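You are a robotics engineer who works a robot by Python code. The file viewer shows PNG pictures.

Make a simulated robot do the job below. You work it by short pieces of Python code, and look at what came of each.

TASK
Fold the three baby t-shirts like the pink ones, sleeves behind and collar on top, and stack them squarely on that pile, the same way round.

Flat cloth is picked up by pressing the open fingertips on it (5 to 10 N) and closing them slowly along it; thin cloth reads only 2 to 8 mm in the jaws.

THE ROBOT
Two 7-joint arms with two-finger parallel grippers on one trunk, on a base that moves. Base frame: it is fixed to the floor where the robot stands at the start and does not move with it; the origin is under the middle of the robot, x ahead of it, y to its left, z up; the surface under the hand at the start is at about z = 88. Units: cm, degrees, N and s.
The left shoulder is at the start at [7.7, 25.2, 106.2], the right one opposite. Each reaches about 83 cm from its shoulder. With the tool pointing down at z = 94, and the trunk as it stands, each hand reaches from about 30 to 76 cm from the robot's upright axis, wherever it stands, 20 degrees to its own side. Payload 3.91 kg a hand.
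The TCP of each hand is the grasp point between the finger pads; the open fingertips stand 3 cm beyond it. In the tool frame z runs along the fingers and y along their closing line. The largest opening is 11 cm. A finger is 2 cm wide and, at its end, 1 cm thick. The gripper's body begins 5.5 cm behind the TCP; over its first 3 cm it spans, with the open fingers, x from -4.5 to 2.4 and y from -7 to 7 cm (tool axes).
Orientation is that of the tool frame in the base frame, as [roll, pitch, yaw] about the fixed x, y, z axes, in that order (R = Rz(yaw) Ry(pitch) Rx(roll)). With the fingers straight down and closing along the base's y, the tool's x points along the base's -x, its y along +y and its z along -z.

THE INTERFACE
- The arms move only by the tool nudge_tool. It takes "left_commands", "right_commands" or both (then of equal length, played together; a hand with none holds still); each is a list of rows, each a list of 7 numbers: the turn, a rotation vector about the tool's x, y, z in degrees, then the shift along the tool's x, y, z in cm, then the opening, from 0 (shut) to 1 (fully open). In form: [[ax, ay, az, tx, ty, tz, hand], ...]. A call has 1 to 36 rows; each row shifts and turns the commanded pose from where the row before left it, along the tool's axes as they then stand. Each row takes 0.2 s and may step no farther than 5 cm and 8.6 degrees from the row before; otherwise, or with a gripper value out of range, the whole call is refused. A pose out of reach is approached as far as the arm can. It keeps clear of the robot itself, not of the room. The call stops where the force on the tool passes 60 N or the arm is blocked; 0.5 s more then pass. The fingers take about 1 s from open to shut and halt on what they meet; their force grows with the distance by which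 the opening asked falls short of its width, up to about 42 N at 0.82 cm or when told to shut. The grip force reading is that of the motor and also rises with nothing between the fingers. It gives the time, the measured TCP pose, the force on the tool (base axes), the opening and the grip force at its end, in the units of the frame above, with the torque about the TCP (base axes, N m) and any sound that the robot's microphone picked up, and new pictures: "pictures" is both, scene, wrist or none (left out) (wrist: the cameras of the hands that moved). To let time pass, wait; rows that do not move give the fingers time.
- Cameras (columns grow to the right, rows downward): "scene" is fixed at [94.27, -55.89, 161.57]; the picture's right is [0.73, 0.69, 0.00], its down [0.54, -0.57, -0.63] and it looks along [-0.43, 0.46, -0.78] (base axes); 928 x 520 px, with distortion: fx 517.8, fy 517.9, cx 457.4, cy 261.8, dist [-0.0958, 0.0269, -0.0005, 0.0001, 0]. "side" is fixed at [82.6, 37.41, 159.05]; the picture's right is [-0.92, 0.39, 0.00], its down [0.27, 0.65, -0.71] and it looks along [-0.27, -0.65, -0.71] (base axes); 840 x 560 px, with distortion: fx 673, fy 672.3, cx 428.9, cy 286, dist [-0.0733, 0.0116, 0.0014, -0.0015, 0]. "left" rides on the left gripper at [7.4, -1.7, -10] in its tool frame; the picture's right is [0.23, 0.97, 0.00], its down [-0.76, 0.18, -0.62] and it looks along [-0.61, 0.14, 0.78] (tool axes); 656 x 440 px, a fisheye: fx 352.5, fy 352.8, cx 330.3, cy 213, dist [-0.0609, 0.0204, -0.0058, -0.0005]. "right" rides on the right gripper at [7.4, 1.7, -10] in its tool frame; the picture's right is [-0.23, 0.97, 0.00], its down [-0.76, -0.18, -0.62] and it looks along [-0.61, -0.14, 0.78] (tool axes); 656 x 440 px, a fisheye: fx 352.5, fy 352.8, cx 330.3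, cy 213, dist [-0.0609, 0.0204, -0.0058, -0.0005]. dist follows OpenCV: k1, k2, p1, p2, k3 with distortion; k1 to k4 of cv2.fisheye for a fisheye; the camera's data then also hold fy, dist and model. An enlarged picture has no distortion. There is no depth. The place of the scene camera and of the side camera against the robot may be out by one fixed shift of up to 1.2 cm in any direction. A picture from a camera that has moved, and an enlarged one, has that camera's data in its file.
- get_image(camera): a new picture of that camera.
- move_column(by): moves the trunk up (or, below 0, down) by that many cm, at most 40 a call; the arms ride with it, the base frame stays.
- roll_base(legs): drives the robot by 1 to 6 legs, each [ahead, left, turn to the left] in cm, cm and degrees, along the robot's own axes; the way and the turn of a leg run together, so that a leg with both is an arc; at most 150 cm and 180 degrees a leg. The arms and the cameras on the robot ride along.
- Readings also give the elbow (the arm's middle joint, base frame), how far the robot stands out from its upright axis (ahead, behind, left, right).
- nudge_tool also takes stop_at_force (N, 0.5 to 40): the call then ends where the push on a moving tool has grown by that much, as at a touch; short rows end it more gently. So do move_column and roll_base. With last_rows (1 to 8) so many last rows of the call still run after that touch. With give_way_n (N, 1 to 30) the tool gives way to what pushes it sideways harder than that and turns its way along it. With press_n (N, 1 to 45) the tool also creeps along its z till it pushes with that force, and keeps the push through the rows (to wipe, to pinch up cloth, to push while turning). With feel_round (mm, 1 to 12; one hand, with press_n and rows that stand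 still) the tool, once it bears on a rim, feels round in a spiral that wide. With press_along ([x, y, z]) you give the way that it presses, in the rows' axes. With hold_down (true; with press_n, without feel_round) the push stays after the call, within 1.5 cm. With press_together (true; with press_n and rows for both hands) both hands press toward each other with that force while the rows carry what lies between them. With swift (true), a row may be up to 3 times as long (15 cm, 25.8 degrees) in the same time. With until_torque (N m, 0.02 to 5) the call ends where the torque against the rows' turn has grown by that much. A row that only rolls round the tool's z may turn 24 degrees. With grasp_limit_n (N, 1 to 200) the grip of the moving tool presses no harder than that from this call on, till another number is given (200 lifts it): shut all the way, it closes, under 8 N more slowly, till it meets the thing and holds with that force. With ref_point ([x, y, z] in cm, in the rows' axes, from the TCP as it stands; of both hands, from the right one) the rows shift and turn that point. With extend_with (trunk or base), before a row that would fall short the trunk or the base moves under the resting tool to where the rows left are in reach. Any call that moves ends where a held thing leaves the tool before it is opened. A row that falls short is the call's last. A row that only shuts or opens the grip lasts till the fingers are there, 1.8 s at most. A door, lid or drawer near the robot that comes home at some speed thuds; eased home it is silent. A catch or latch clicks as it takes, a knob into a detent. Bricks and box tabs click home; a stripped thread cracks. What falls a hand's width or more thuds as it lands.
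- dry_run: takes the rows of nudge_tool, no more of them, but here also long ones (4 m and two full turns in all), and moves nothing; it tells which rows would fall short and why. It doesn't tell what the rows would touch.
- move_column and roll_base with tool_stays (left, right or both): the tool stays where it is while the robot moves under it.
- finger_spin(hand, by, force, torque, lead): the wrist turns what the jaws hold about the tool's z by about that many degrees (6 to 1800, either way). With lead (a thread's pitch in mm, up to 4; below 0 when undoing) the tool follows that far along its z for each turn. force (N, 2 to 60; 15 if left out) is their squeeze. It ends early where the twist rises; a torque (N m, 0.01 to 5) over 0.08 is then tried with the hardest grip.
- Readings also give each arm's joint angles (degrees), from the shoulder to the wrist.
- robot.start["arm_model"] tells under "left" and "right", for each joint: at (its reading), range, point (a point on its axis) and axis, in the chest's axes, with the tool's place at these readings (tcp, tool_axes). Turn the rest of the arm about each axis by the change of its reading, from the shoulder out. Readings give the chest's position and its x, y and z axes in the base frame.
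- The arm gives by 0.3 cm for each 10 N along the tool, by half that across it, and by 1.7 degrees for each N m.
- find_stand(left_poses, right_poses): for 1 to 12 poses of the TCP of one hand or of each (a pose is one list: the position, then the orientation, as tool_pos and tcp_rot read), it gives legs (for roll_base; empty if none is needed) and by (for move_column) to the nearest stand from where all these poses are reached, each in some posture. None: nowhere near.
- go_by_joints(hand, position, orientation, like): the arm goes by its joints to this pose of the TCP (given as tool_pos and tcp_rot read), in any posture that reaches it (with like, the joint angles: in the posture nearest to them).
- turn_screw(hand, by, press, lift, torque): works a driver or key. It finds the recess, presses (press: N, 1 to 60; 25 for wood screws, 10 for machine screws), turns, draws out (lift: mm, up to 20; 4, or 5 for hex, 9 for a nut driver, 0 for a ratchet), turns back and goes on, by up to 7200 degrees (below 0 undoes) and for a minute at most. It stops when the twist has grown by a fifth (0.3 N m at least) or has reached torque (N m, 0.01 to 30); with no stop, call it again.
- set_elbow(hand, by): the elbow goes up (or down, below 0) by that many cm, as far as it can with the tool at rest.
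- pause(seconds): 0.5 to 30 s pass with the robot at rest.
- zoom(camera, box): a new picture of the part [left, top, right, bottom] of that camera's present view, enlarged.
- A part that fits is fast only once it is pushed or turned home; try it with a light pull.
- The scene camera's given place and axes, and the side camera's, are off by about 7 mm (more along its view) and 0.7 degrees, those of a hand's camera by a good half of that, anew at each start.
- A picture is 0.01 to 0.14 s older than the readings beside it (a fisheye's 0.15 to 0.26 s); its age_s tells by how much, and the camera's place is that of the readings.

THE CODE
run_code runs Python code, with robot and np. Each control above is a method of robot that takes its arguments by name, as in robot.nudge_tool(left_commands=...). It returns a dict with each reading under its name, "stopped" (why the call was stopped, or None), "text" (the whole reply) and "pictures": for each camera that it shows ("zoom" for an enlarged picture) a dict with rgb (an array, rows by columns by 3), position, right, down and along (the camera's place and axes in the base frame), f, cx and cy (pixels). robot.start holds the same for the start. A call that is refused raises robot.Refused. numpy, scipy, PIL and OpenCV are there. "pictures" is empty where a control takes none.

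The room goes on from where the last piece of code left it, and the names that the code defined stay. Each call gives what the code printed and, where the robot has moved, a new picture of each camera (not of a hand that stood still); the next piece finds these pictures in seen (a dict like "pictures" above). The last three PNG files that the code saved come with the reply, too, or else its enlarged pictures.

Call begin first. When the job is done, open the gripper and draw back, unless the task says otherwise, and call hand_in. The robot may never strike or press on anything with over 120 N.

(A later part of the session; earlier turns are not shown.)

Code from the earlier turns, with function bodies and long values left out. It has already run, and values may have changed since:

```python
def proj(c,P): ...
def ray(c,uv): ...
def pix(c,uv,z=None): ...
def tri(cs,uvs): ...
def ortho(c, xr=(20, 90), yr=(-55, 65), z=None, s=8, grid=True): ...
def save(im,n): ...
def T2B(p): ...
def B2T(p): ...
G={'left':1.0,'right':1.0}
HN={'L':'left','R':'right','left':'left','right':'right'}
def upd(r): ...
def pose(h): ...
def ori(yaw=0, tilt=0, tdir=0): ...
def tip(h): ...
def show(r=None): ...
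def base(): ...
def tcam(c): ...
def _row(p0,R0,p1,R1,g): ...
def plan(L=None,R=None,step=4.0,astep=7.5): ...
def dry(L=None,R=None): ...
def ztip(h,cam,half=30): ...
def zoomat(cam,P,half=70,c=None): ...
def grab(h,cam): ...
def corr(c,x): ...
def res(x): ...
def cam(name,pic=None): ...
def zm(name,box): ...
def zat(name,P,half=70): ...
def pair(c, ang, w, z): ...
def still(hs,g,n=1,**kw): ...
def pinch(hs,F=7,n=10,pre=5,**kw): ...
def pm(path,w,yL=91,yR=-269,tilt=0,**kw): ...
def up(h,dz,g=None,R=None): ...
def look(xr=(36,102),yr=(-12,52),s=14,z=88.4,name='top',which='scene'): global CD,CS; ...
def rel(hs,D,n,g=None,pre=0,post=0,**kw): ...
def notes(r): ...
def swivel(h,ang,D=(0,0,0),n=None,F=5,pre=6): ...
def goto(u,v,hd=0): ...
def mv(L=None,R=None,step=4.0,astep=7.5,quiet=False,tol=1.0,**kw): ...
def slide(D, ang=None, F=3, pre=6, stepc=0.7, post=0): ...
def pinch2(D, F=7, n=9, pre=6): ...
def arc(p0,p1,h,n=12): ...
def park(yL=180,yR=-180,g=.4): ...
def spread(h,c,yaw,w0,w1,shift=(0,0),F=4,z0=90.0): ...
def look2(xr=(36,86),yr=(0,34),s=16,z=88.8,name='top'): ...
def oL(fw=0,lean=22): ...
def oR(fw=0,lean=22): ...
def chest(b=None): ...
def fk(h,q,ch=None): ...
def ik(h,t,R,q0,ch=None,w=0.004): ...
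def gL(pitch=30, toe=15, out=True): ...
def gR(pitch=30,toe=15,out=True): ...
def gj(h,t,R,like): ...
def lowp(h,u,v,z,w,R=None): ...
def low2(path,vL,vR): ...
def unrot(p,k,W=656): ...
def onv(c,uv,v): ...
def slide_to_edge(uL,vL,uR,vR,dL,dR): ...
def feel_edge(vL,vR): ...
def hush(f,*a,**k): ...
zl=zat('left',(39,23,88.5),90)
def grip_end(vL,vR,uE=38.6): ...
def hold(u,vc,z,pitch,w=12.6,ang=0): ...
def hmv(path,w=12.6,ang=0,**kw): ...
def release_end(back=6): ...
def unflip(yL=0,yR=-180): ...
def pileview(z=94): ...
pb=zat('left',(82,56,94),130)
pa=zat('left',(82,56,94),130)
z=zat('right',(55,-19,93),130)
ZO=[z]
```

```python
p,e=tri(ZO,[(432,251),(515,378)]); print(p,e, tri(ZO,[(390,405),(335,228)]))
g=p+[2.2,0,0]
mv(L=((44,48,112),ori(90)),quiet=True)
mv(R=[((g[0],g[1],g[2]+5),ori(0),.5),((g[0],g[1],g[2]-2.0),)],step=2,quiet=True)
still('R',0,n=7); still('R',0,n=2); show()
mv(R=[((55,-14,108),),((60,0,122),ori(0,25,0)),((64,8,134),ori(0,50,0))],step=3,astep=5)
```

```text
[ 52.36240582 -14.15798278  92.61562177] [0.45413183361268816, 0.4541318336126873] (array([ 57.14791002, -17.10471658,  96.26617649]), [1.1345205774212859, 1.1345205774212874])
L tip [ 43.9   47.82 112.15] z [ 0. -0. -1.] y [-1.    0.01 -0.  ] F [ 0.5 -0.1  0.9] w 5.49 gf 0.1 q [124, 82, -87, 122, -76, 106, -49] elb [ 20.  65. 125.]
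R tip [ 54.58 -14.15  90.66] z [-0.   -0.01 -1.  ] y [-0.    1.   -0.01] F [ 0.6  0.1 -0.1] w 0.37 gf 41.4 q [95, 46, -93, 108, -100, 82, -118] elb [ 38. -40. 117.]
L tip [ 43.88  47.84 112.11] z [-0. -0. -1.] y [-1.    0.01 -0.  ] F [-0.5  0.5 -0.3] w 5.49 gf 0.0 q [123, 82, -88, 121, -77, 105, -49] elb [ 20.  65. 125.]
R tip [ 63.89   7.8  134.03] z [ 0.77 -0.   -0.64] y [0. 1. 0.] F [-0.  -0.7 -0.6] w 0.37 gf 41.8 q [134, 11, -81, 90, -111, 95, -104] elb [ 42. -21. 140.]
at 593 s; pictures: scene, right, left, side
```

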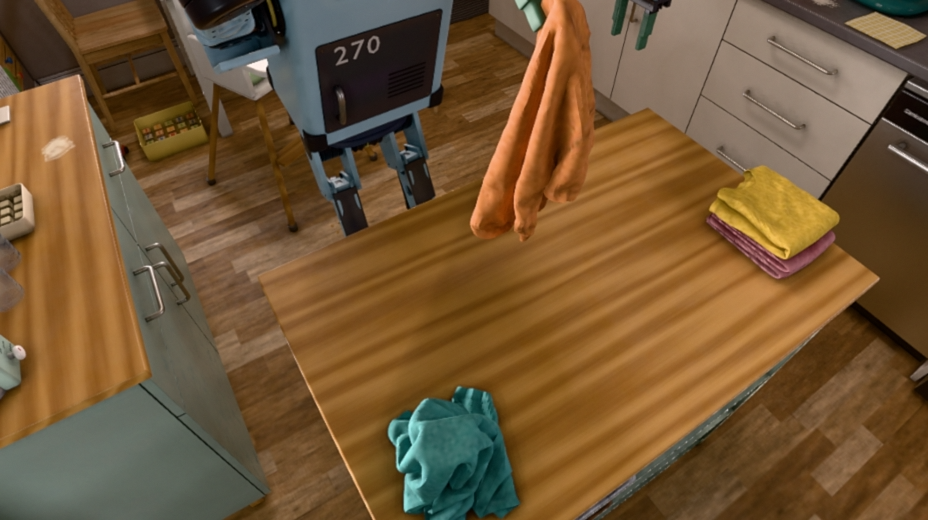

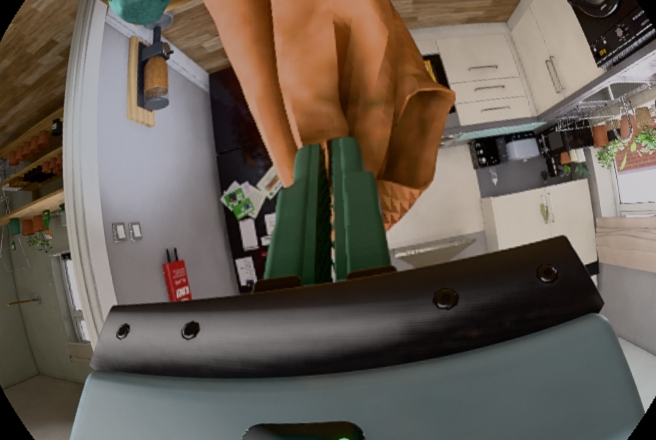

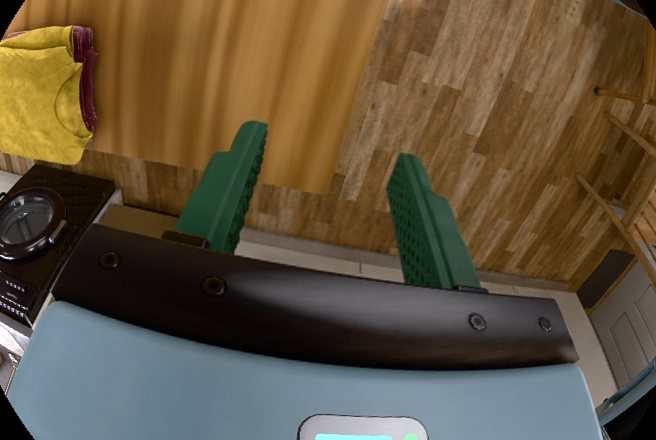

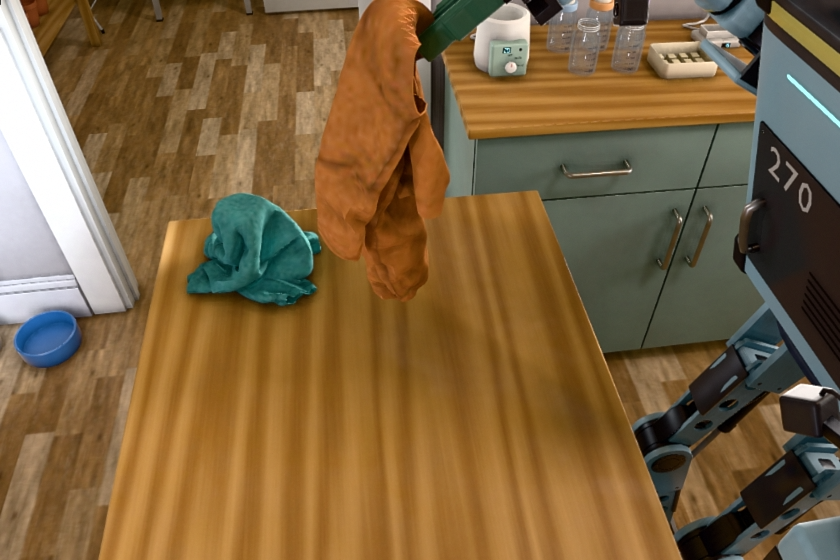

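```python
def shake(hs,D,n=3):
    rows={}
    for h in hs:
        h=HN[h]; d=pose(h)[1].T@np.array(D,float); g=float(G[h]); z=[0,0,0,0,0,0,g]
        rows[h+'_commands']=([[0,0,0,*map(float,d),g],z,[0,0,0,*map(float,-d),g],z])*n+[z]*4
    r=upd(robot.nudge_tool(**rows,swift=True)); notes(r); 
    if r['stopped']: print(r['stopped'])
    return r
mv(R=((62,8,130),ori(0,35,0)),quiet=True)
shake('R',(0,0,10),3); shake('R',(0,10,0),2); show()
z1=zat('scene',(65,8,113),230); z2=zat('side',(65,8,114),230); save(z1['rgb'],'a'); save(z2['rgb'],'b')
```

```text
L tip [ 44.03  47.8  112.19] z [ 0. -0. -1.] y [-1.    0.01 -0.  ] F [-0.2  0.6 -0.1] w 5.49 gf 0.0 q [123, 81, -88, 121, -77, 105, -49] elb [ 20.  65. 126.]
R tip [ 62.01   8.21 129.72] z [ 0.58  0.   -0.82] y [-0.  1.  0.] F [-0.7  0.6  0.1] w 0.37 gf 42.2 q [135, 10, -85, 85, -95, 94, -106] elb [ 41. -21. 140.]
at 607 s; pictures: scene, right, side, a.png, b.png
```

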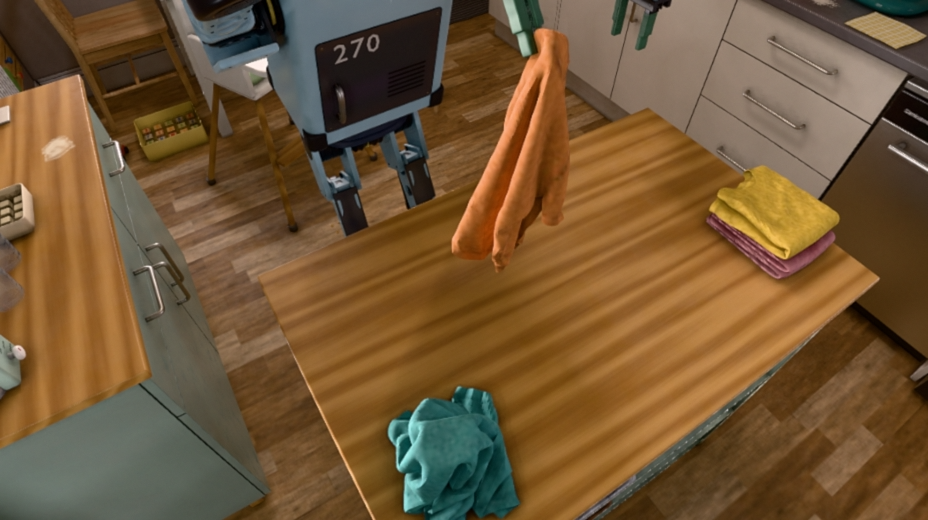

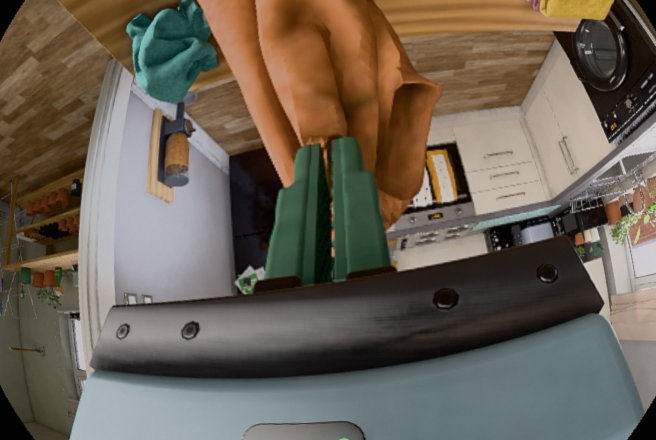

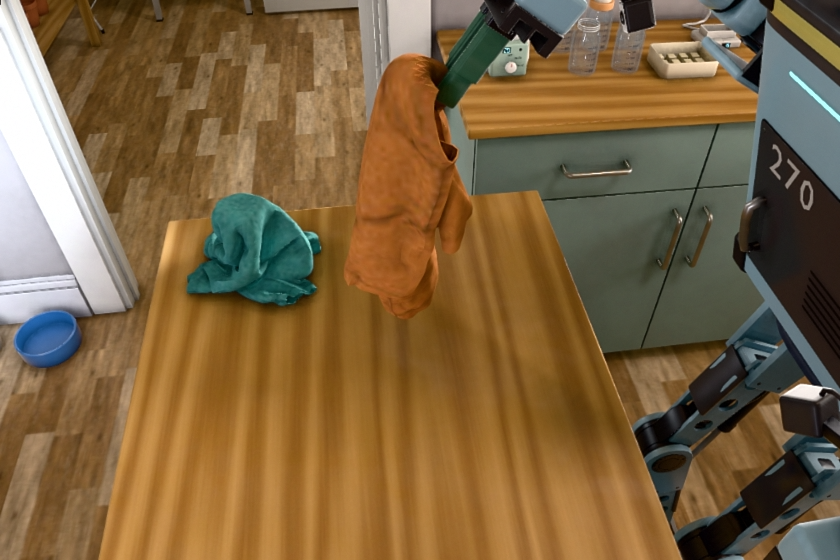

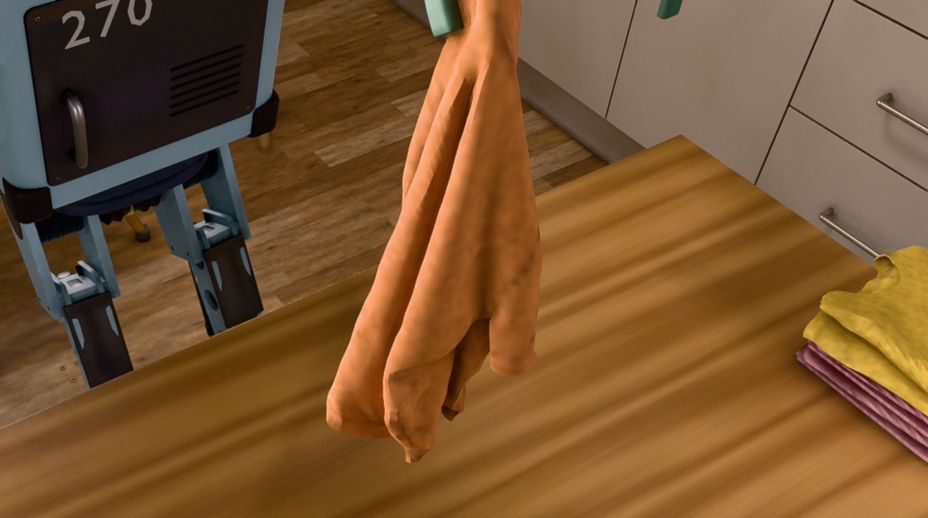

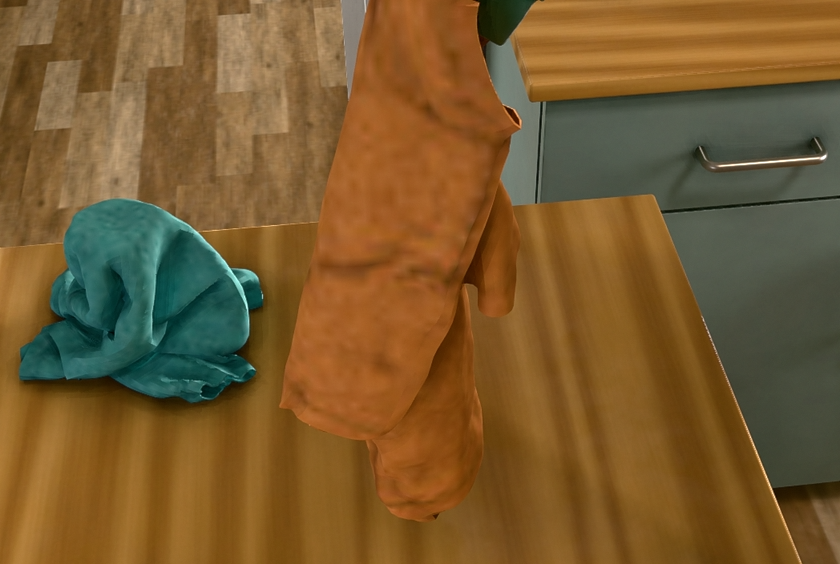

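```python
def lookat(h,t,target,yaw):
    # tool pose with tip at t whose camera axis points about at target
    best=None
    for tilt in range(-30,91,3):
        for td in range(-180,180,6):
            R=ori(yaw,tilt,td); c=np.array(t)-3*R[:,2]+R@[7.4,-1.7 if HN[h]=='left' else 1.7,-10]; ax=R@[-.55,.13 if HN[h]=='left' else -.13,.825]
            d=np.array(target)-c; s=d@ax/np.linalg.norm(d)-abs(tilt)*1e-5
            if best is None or s>best[0]: best=(s,R,tilt,td)
    print('tilt,dir',best[2:]); return best[1]
Rl=ori(-35,55,-35)
dry(L=[((46,40,116),ori(20,20,-35),1),((50,27,116),Rl)])
mv(L=[((46,40,116),ori(20,20,-35),1),((50,27,116),Rl)],tol=3)
zl=zat('left',(63,10,120),160); save(zl['rgb'][::-1,::-1],'a')
z2=zat('side',(63,9,123),130); save(z2['rgb'],'b')
```

```text
left hand would fall short: row 5, 6 (row 5: joint 4 at its end (1 is at the shoulder); short by 0.4 cm and 2.0 degrees; the last pose is in reach with the trunk moved by -10.0 cm; with extend_with the robot looks for a place from which the rows are in reach)
  >> left hand out of reach, approached as far as the arm can: row 16 (row 16: joint 4 at its end (1 is at the shoulder); short by 0.3 cm and 1.0 degrees)
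  !! left off by 5.0 cm 22.9 deg
L tip [ 48.75  31.87 115.99] z [ 0.59 -0.33 -0.73] y [ 0.3   0.94 -0.17] F [-0.1 -0.4  0. ] w 10.97 gf 0.2 q [115, 80, -80, 144, -98, 66, -126] elb [ 20.  65. 125.]
R tip [ 62.17   8.3  129.89] z [ 0.58  0.01 -0.82] y [-0.  1.  0.] F [ 0.4 -0.3 -0.8] w 0.37 gf 42.1 q [134, 10, -85, 85, -96, 93, -106] elb [ 41. -21. 140.]
Traceback (most recent call last):
  File "code79", line 13, in <module>
    mv(L=[((46,40,116),ori(20,20,-35),1),((50,27,116),Rl)],tol=3)
    ~~^^^^^^^^^^^^^^^^^^^^^^^^^^^^^^^^^^^^^^^^^^^^^^^^^^^^^^^^^^^
  File "code32", line 17, in mv
    if bad: raise RuntimeError('fell short')
            ^^^^^^^^^^^^^^^^^^^^^^^^^^^^^^^^
RuntimeError: fell short
at 615 s; pictures: scene, left, side
```

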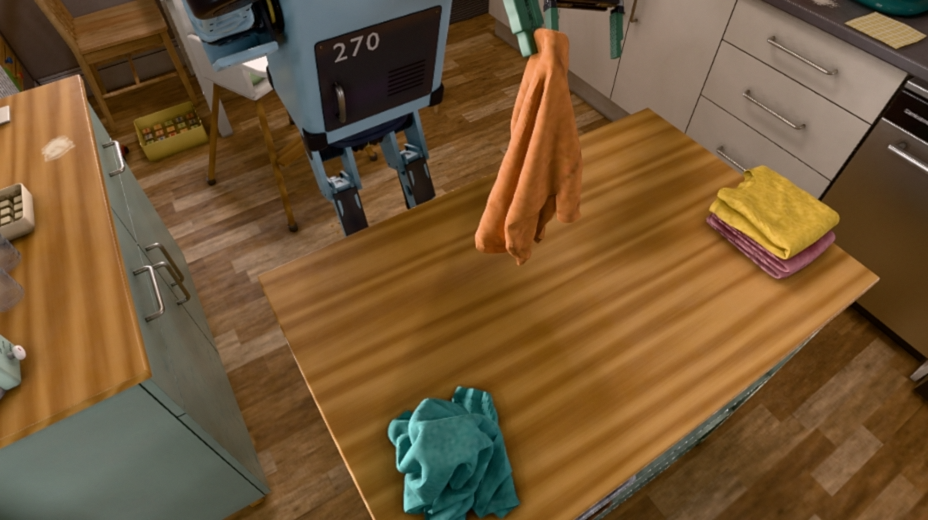

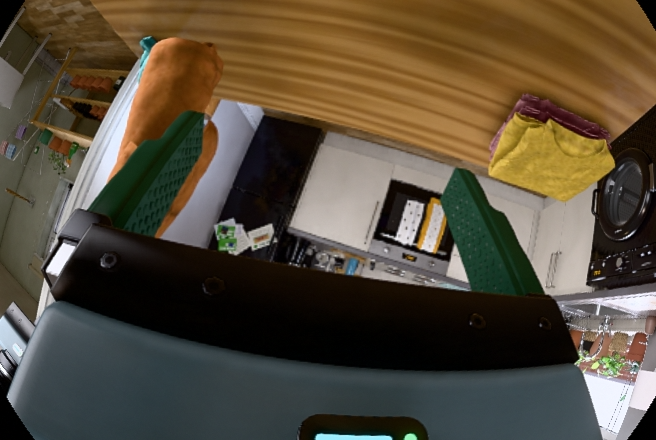

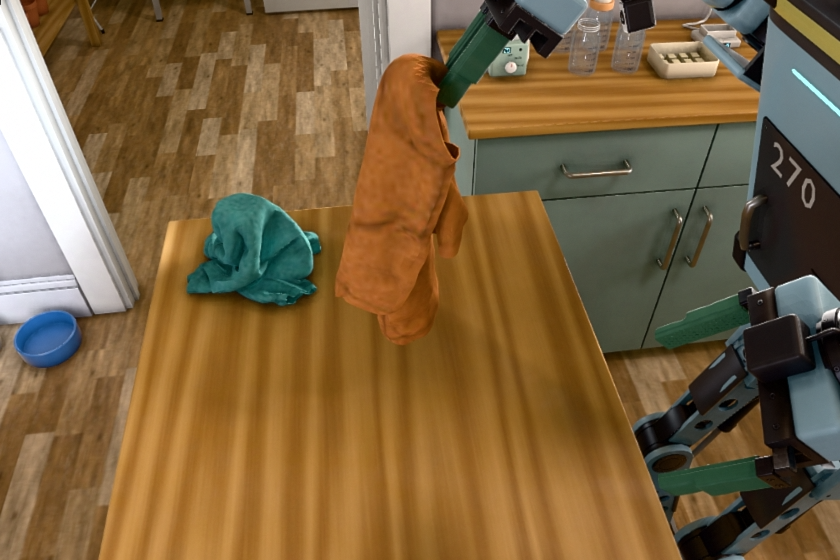

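```python
mv(L=((52,42,116),ori(60,30,-60)),quiet=True)
r=upd(robot.roll_base(legs=[[-6,0,0]],tool_stays='right')); notes(r); base()
mv(R=[((58,6,130),ori(-45,25,30)),((56,6,130),ori(-90,20,60))],step=1.5,astep=4)
mv(L=((54,27,122),ori(90,55,-90),1))
upd(robot.pause(seconds=3))
zl=zat('left',(57,8,119),170); save(zl['rgb'][::-1,::-1],'a')
z2=zat('scene',(57,8,116),170); save(z2['rgb'],'b')
```

```text
base(T) [3.6 7.2] head 0.2 chest [  5.    7.4 123.1] [0.9348, -0.2366, -0.2649] trunk [-47.9, 3.5] out [59.3, 28.0, 64.3, 32.5]
L tip [ 45.93  41.82 115.94] z [ 0.25 -0.44 -0.86] y [-0.81  0.39 -0.44] F [ 0.2 -0.  -0.4] w 10.97 gf 0.0 q [112, 80, -75, 113, -68, 82, -85] elb [ 15.  65. 124.]
R tip [ 55.95   6.13 130.08] z [ 0.17  0.29 -0.94] y [ 0.99 -0.02  0.17] F [-0.1  1.1 -1.1] w 0.36 gf 42.4 q [128, 14, -75, 70, -75, 97, -28] elb [ 37. -23. 136.]
L tip [ 54.15  26.93 122.06] z [-0.   -0.82 -0.57] y [-1.   -0.    0.01] F [ 0.2 -0.6 -0.1] w 10.97 gf 0.1 q [108, 55, -74, 87, -44, 76, -55] elb [ 28.  58. 125.]
R tip [ 56.     6.09 130.07] z [ 0.17  0.29 -0.94] y [ 0.99 -0.02  0.17] F [ 0.5  0.1 -0.6] w 0.36 gf 42.1 q [128, 14, -75, 70, -75, 97, -28] elb [ 37. -23. 136.]
at 632 s; pictures: scene, right, left, side, a.png, b.png
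```

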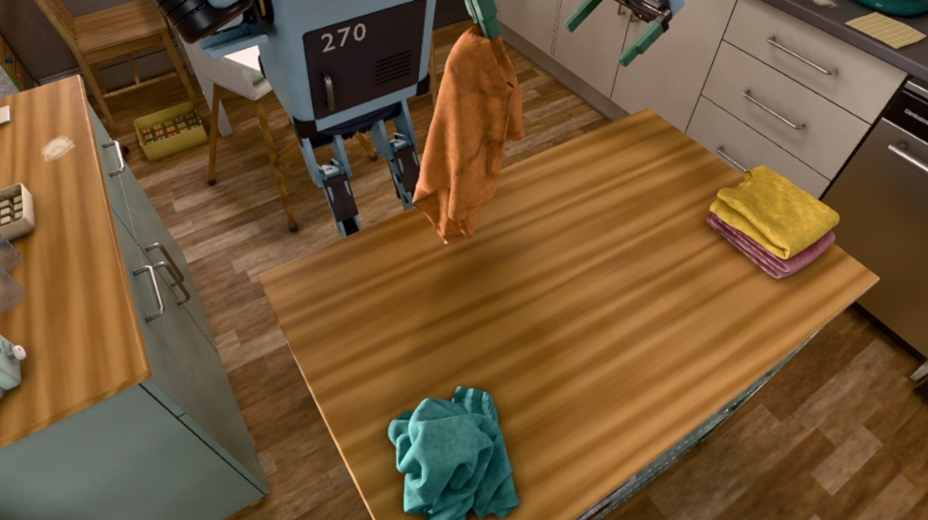

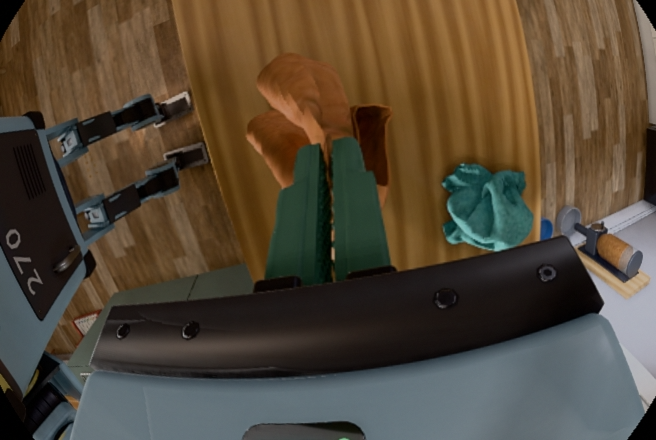

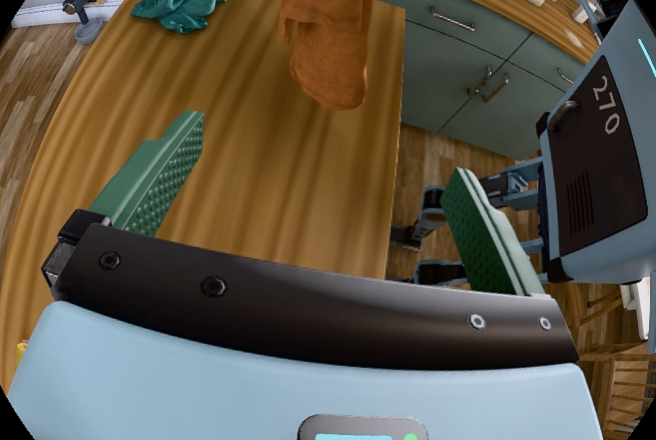

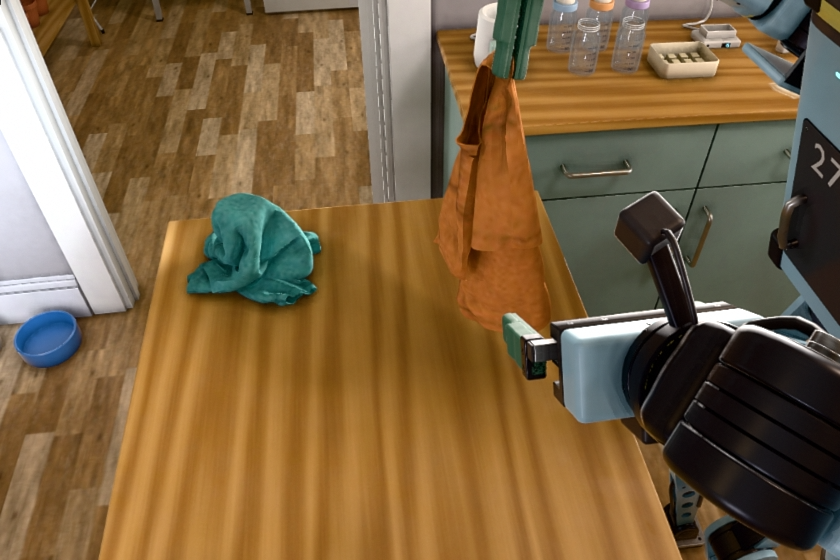

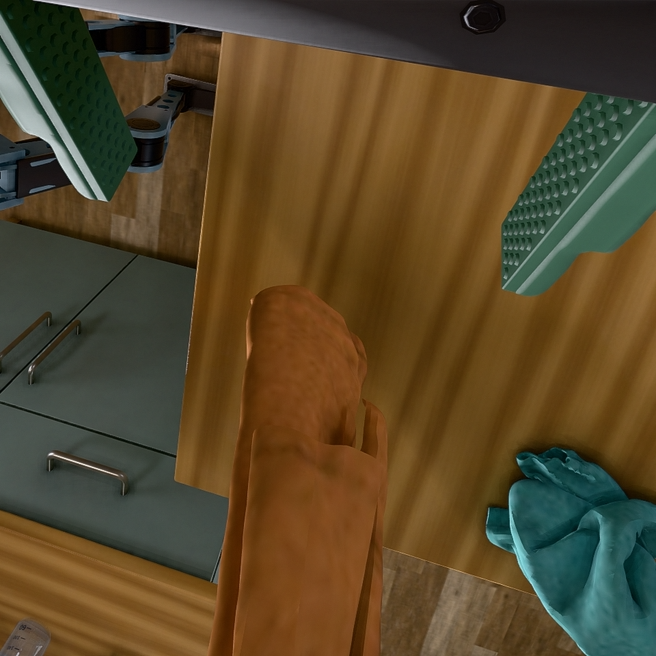

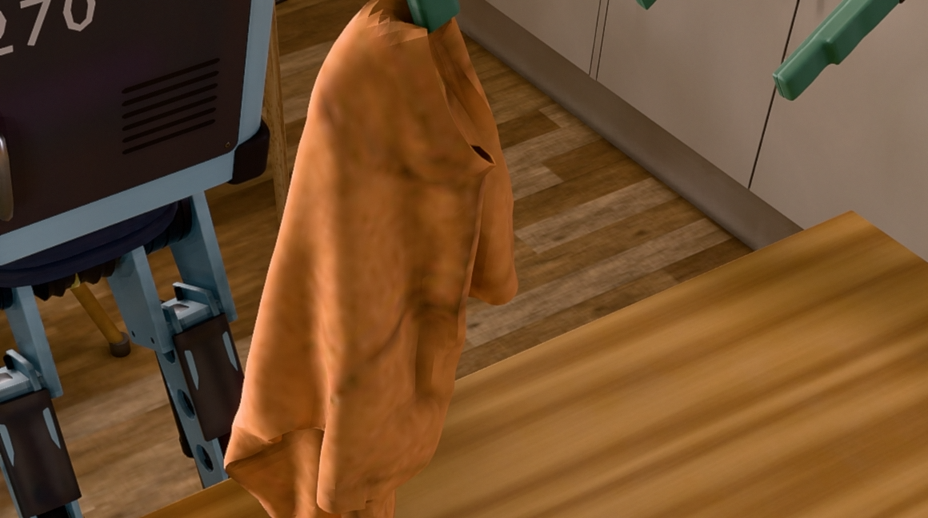

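```python
mv(L=((54,30,120),ori(90,85,-90),1),tol=3)
zl=zat('left',(56,8,120),150); save(zl['rgb'],'a')
z2=zm('side',[380,20,640,290]); save(z2['rgb'],'b')
z1=zm('scene',[380,0,640,250]); save(z1['rgb'],'c')
```

```text
L tip [ 54.11  30.07 119.97] z [ 0.   -1.   -0.09] y [-1. -0. -0.] F [-0.2 -0.6 -0.4] w 10.97 gf 0.0 q [88, 61, -66, 86, -17, 69, -80] elb [ 24.  61. 118.]
R tip [ 55.94   6.1  130.11] z [ 0.17  0.29 -0.94] y [ 0.98 -0.02  0.17] F [0.5 0.  0.6] w 0.36 gf 42.3 q [129, 14, -74, 70, -75, 97, -28] elb [ 37. -23. 136.]
at 634 s; pictures: scene, left, side, a.png, b.png, c.png
```

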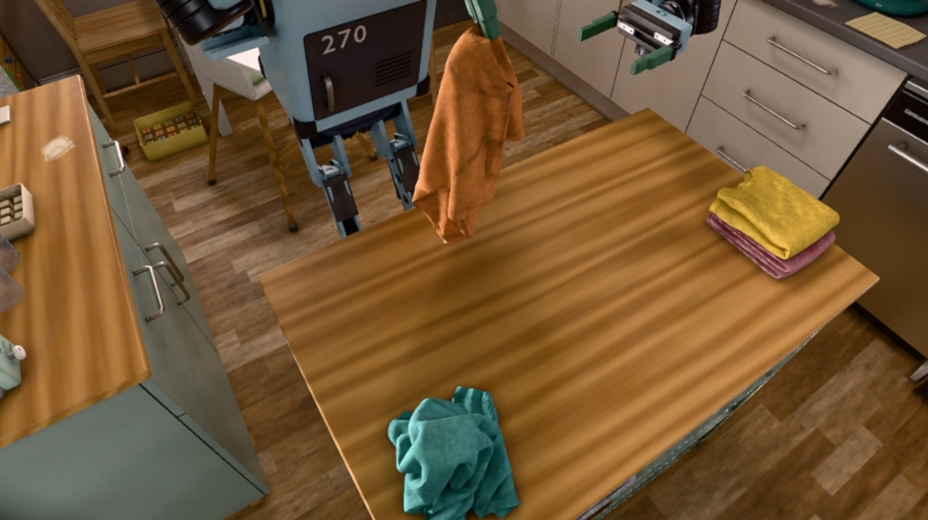

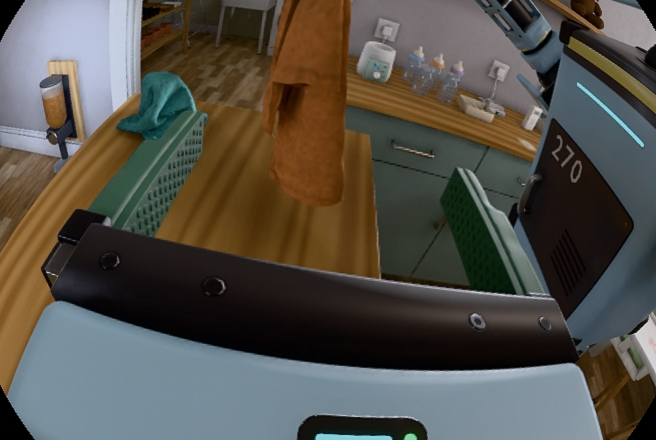

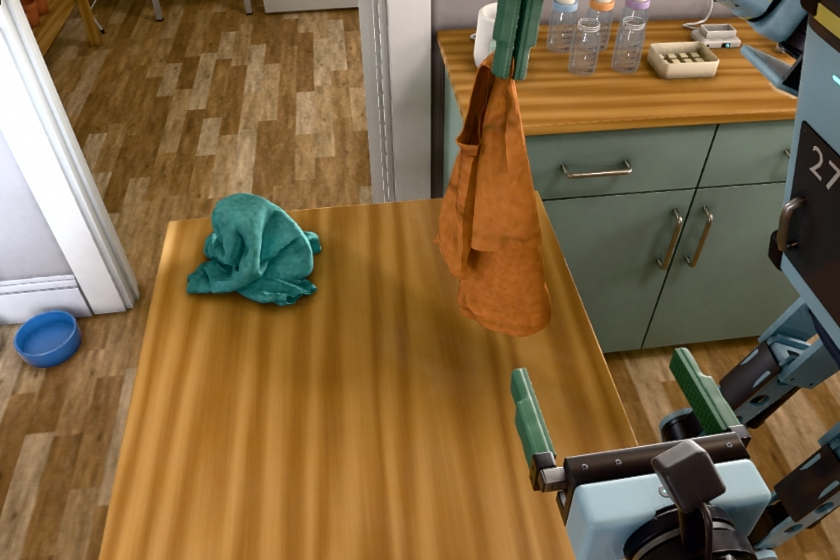

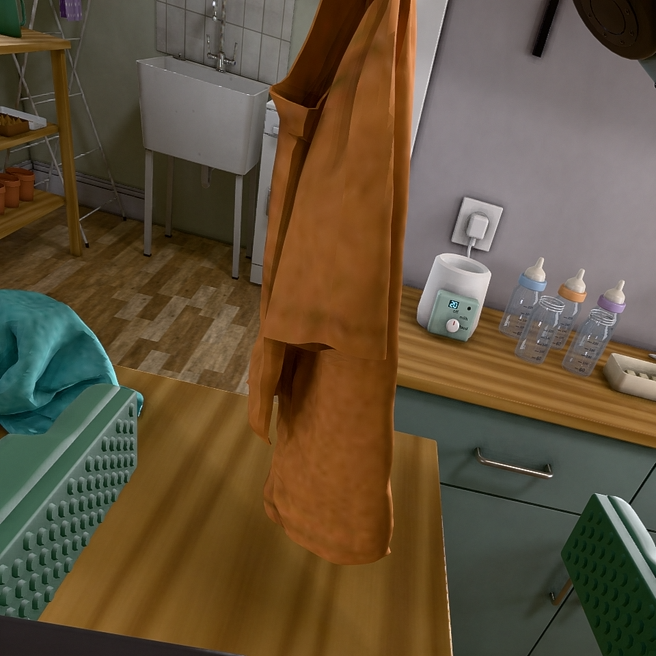

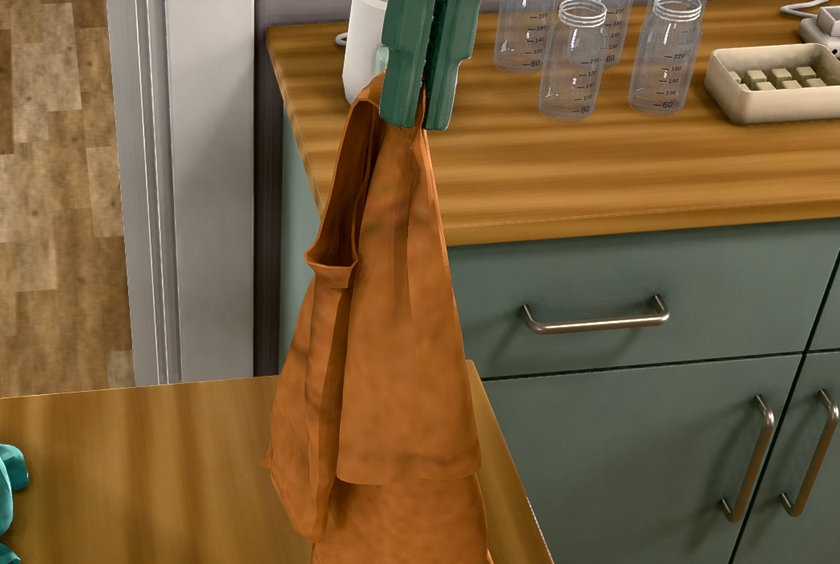

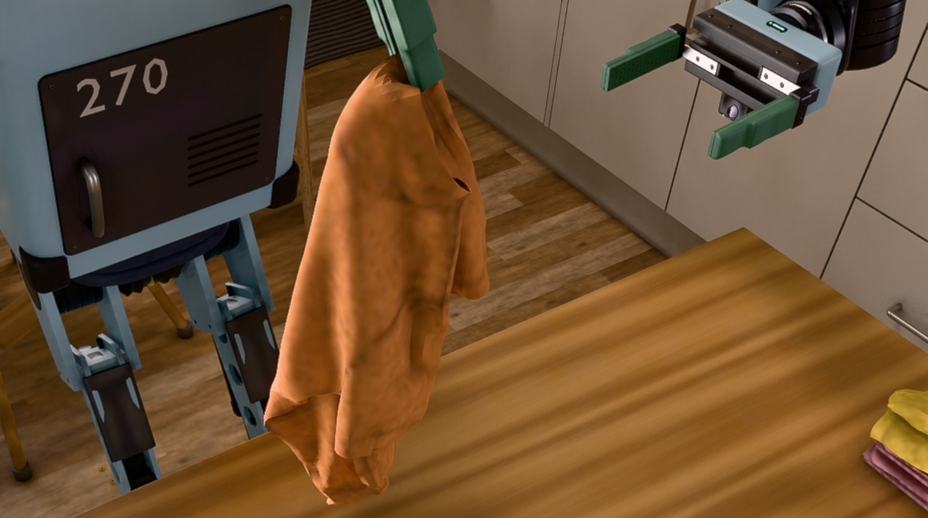

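```python
print('seam',tri([z2,zl],[(410,212),(380,62)]))
print('cuff corners',tri([z2,zl],[(340,480),(265,338)]),tri([z2,zl],[(481,472),(387,358)]))
print('collar2',tri([z2,zl,z1],[(306,260),(271,93),(462,195)]),tri([z2,zl],[(357,262),(322,108)]))
mv(L=((55,20,126),ori(90,88,-90),.45),tol=2)
zl=zat('left',(56,8,126),110); save(zl['rgb'],'a')
z2=zm('side',[420,20,600,200]); save(z2['rgb'],'b')
z1=zm('scene',[420,0,640,130]); save(z1['rgb'],'c')
```

```text
seam (array([ 55.6638089 ,   7.46033649, 126.66852676]), [0.17830692676991264, 0.17830692676990587])
cuff corners (array([ 58.93744306,  10.73014409, 114.58556764]), [0.10156777721711326, 0.10156777721709524]) (array([ 52.58392335,  12.35290519, 115.69369465]), [0.17993562996783283, 0.17993562996783813])
collar2 (array([ 60.13252006,   6.5655779 , 124.31821638]), [0.22750577746038034, 0.18982835679049337, 0.17494773598380378]) (array([ 57.89768916,   7.59168772, 124.4933824 ]), [0.18130544719718275, 0.1813054471971707])
L tip [ 54.93  20.05 125.94] z [-0.   -1.   -0.04] y [-1.  0.  0.] F [ 0.6  0.1 -0.9] w 5.01 gf 0.1 q [94, 52, -66, 91, -20, 56, -70] elb [ 29.  57. 119.]
R tip [ 55.98   6.14 130.04] z [ 0.17  0.29 -0.94] y [ 0.98 -0.02  0.17] F [ 0.2 -0.3 -0.6] w 0.36 gf 42.0 q [128, 14, -75, 70, -75, 97, -28] elb [ 37. -23. 136.]
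at 636 s; pictures: scene, left, side, a.png, b.png, c.png
```

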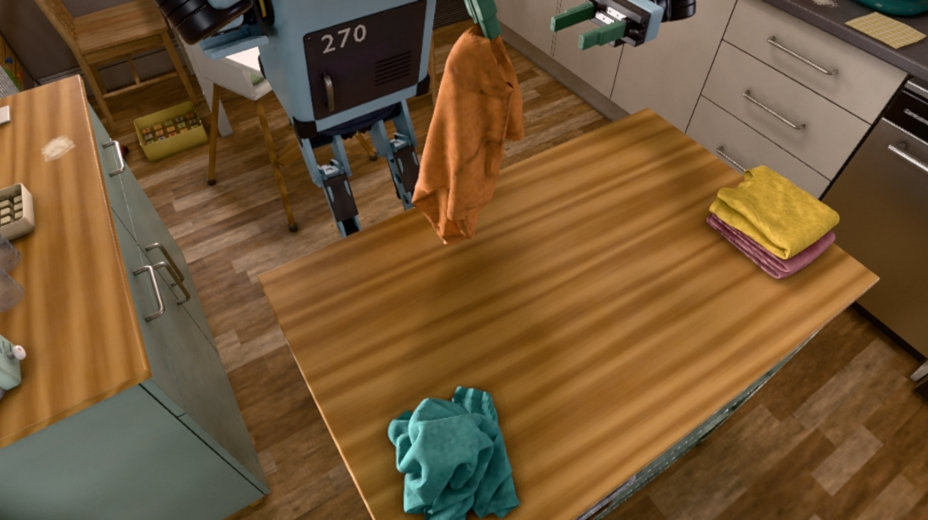

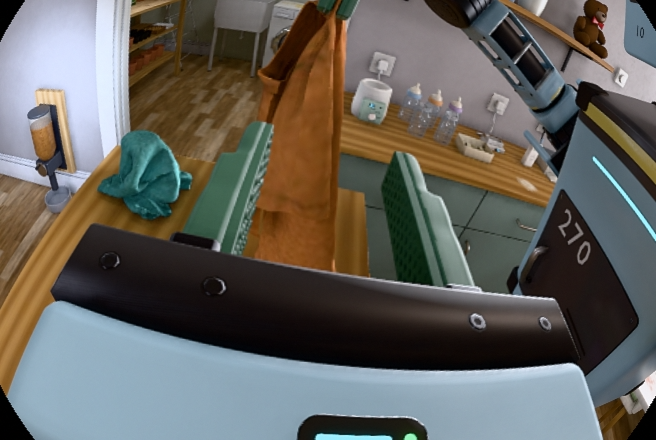

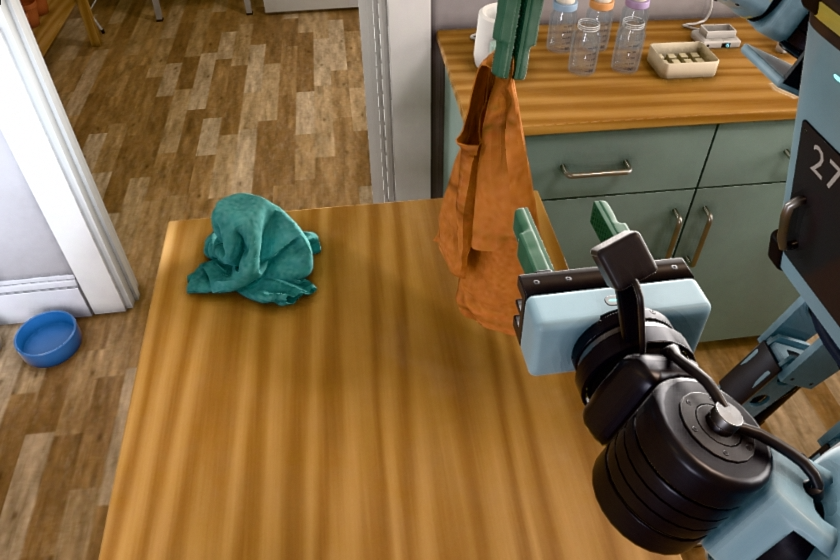

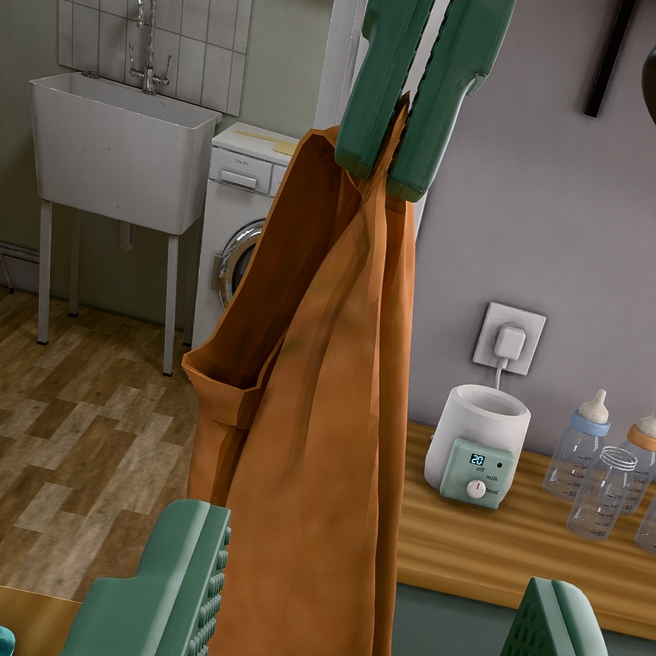

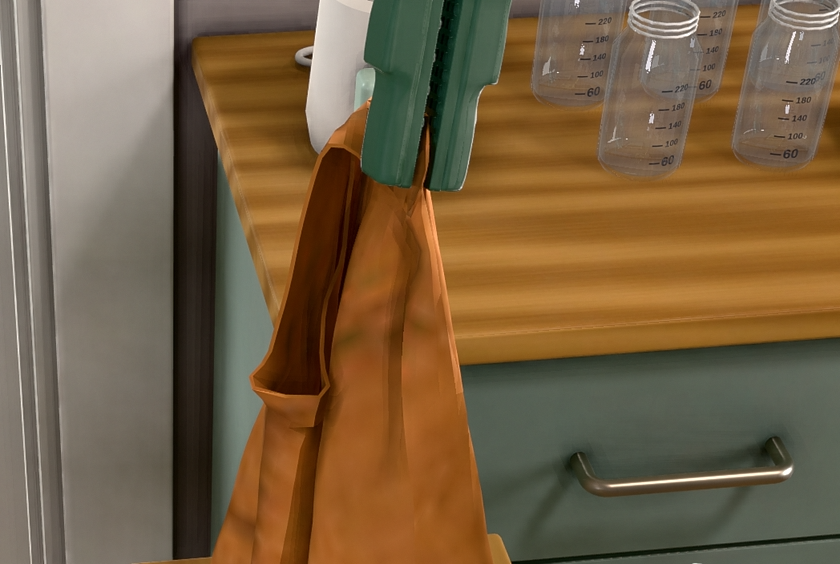

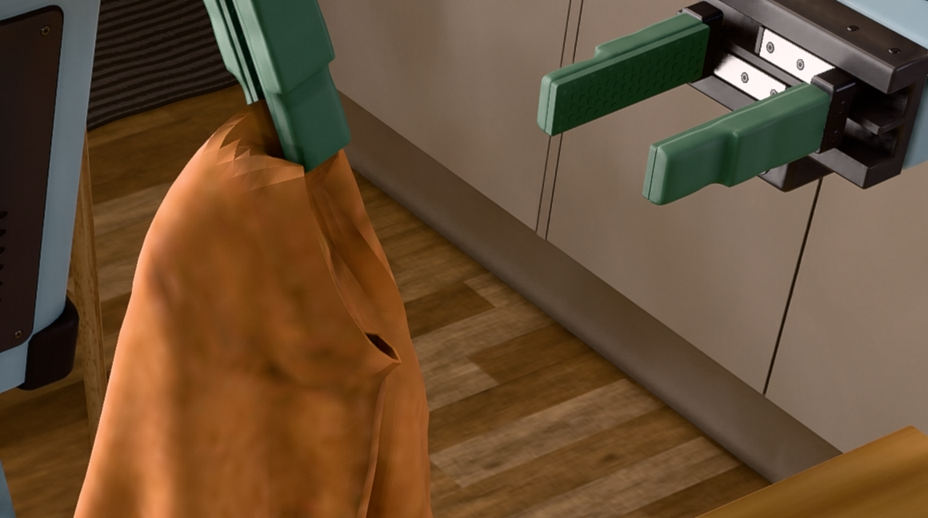

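```python
mv(L=[((55.3,11,127.3),ori(90,88,-90),.34),((55.3,5.8,127.3),)],step=1.2)
still('L',0,n=7); still('L',0,n=2); show()
zl=zat('left',(56,7,128),110); save(zl['rgb'],'a')
z1=zm('scene',[420,0,640,130]); save(z1['rgb'],'c')
```

```text
L tip [ 55.15   5.66 127.52] z [ 0.   -1.   -0.04] y [-1.  0. -0.] F [ 0.1  0.2 -0.2] w 3.76 gf 0.0 q [100, 36, -72, 92, -27, 39, -63] elb [ 35.  50. 121.]
R tip [ 55.99   6.1  130.08] z [ 0.17  0.29 -0.94] y [ 0.99 -0.02  0.17] F [-0.4 -0.7 -0.9] w 0.36 gf 41.8 q [129, 14, -75, 70, -75, 97, -28] elb [ 37. -23. 136.]
L tip [ 55.1    5.69 127.45] z [ 0.   -1.   -0.03] y [-1.   -0.   -0.01] F [ 0.9 -1.1  0.2] w 0.25 gf 41.9 q [99, 36, -71, 92, -27, 39, -64] elb [ 35.  50. 120.]
R tip [ 55.98   6.1  130.06] z [ 0.17  0.29 -0.94] y [ 0.99 -0.02  0.17] F [-1.4 -0.1 -0.8] w 0.36 gf 42.2 q [128, 14, -75, 70, -75, 97, -28] elb [ 37. -23. 136.]
at 647 s; pictures: scene, left, side, a.png, c.png
```

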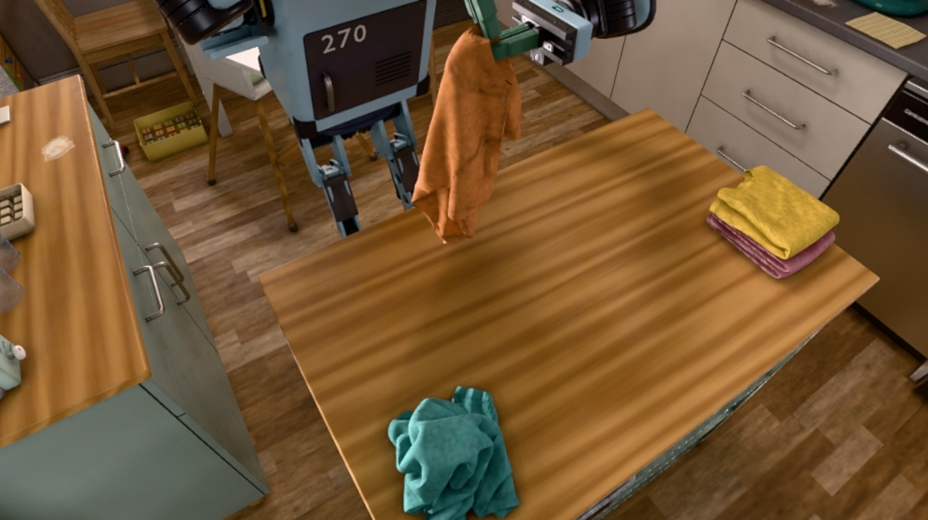

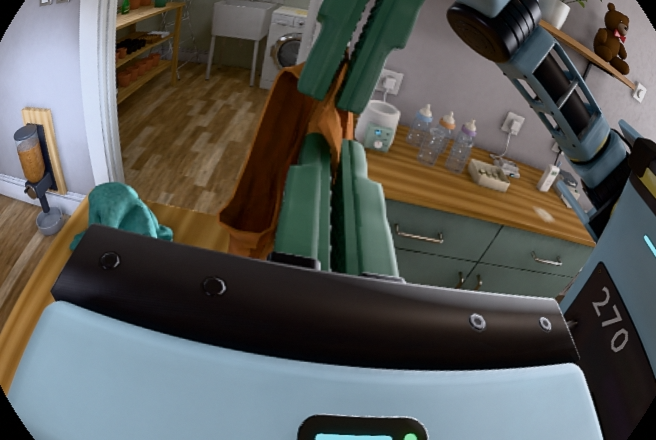

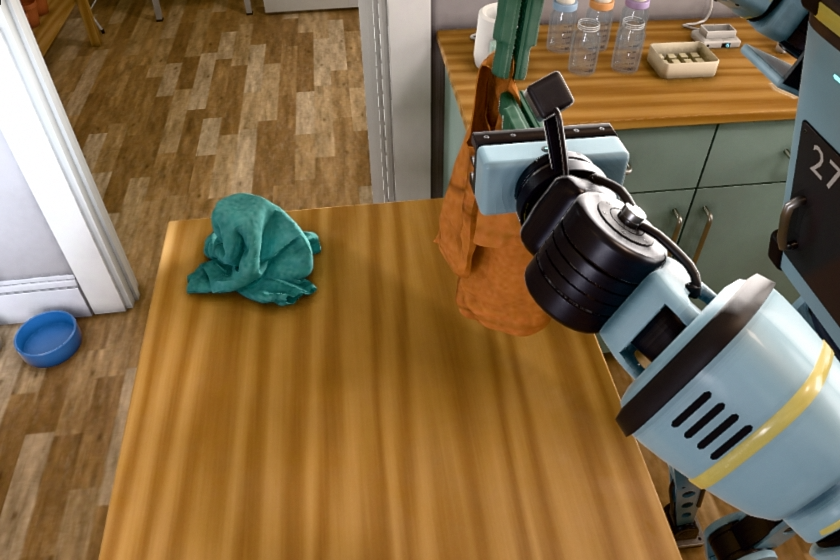

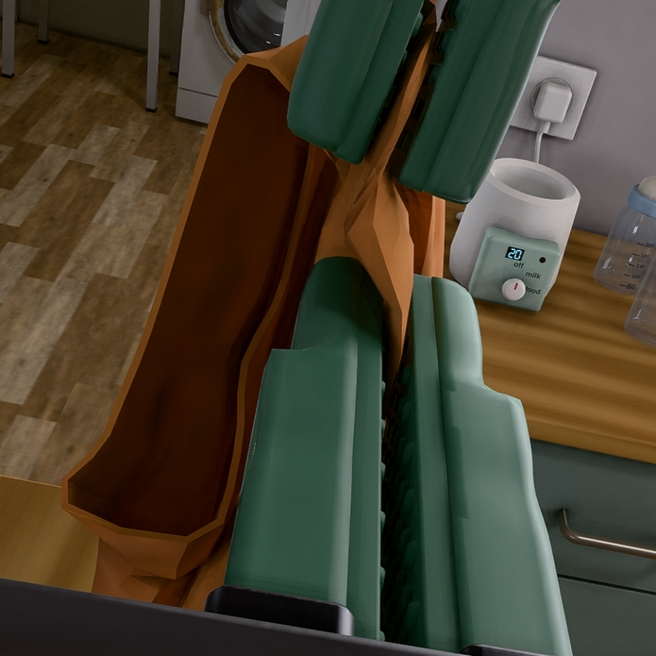

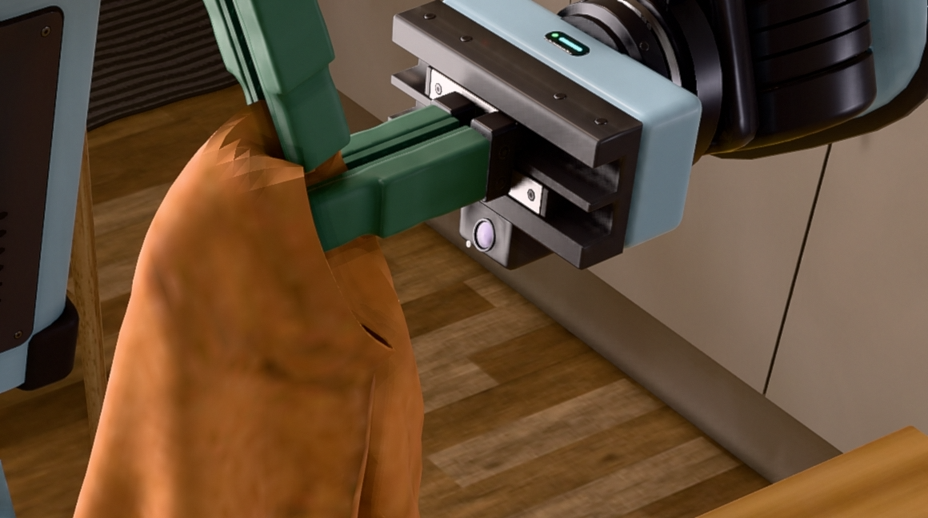

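```python
still('R',.4,n=4)
mv(R=[((55,3,135),),((52,-14,134),ori(-90,45,90))],step=2.5,astep=5,quiet=True)
mv(L=[((55,12,129),ori(90,55,-90)),((55,16,131),ori(90,20,-90))],step=1.5,astep=4)
mv(R=((55,-8,120),ori(-90,88,90),1),tol=2,quiet=True)
upd(robot.pause(seconds=3))
zr=zat('right',(56,13,121),140); save(zr['rgb'],'a')
z1=zat('scene',(56,14,118),150); save(z1['rgb'],'c')
```

```text
L tip [ 55.03  16.12 130.95] z [-0.01 -0.34 -0.94] y [-1.  0.  0.] F [ 0.5 -0.8  0. ] w 0.25 gf 42.2 q [141, 21, -98, 65, -48, 94, -42] elb [ 33.  42. 141.]
R tip [ 51.86 -14.04 133.9 ] z [ 0.    0.71 -0.71] y [ 1. -0.  0.] F [-0.7  0.2  0.5] w 4.36 gf 0.0 q [118, 47, -59, 78, -53, 99, -40] elb [ 31. -40. 130.]
at 662 s; pictures: scene, right, left, side, a.png, c.png
```

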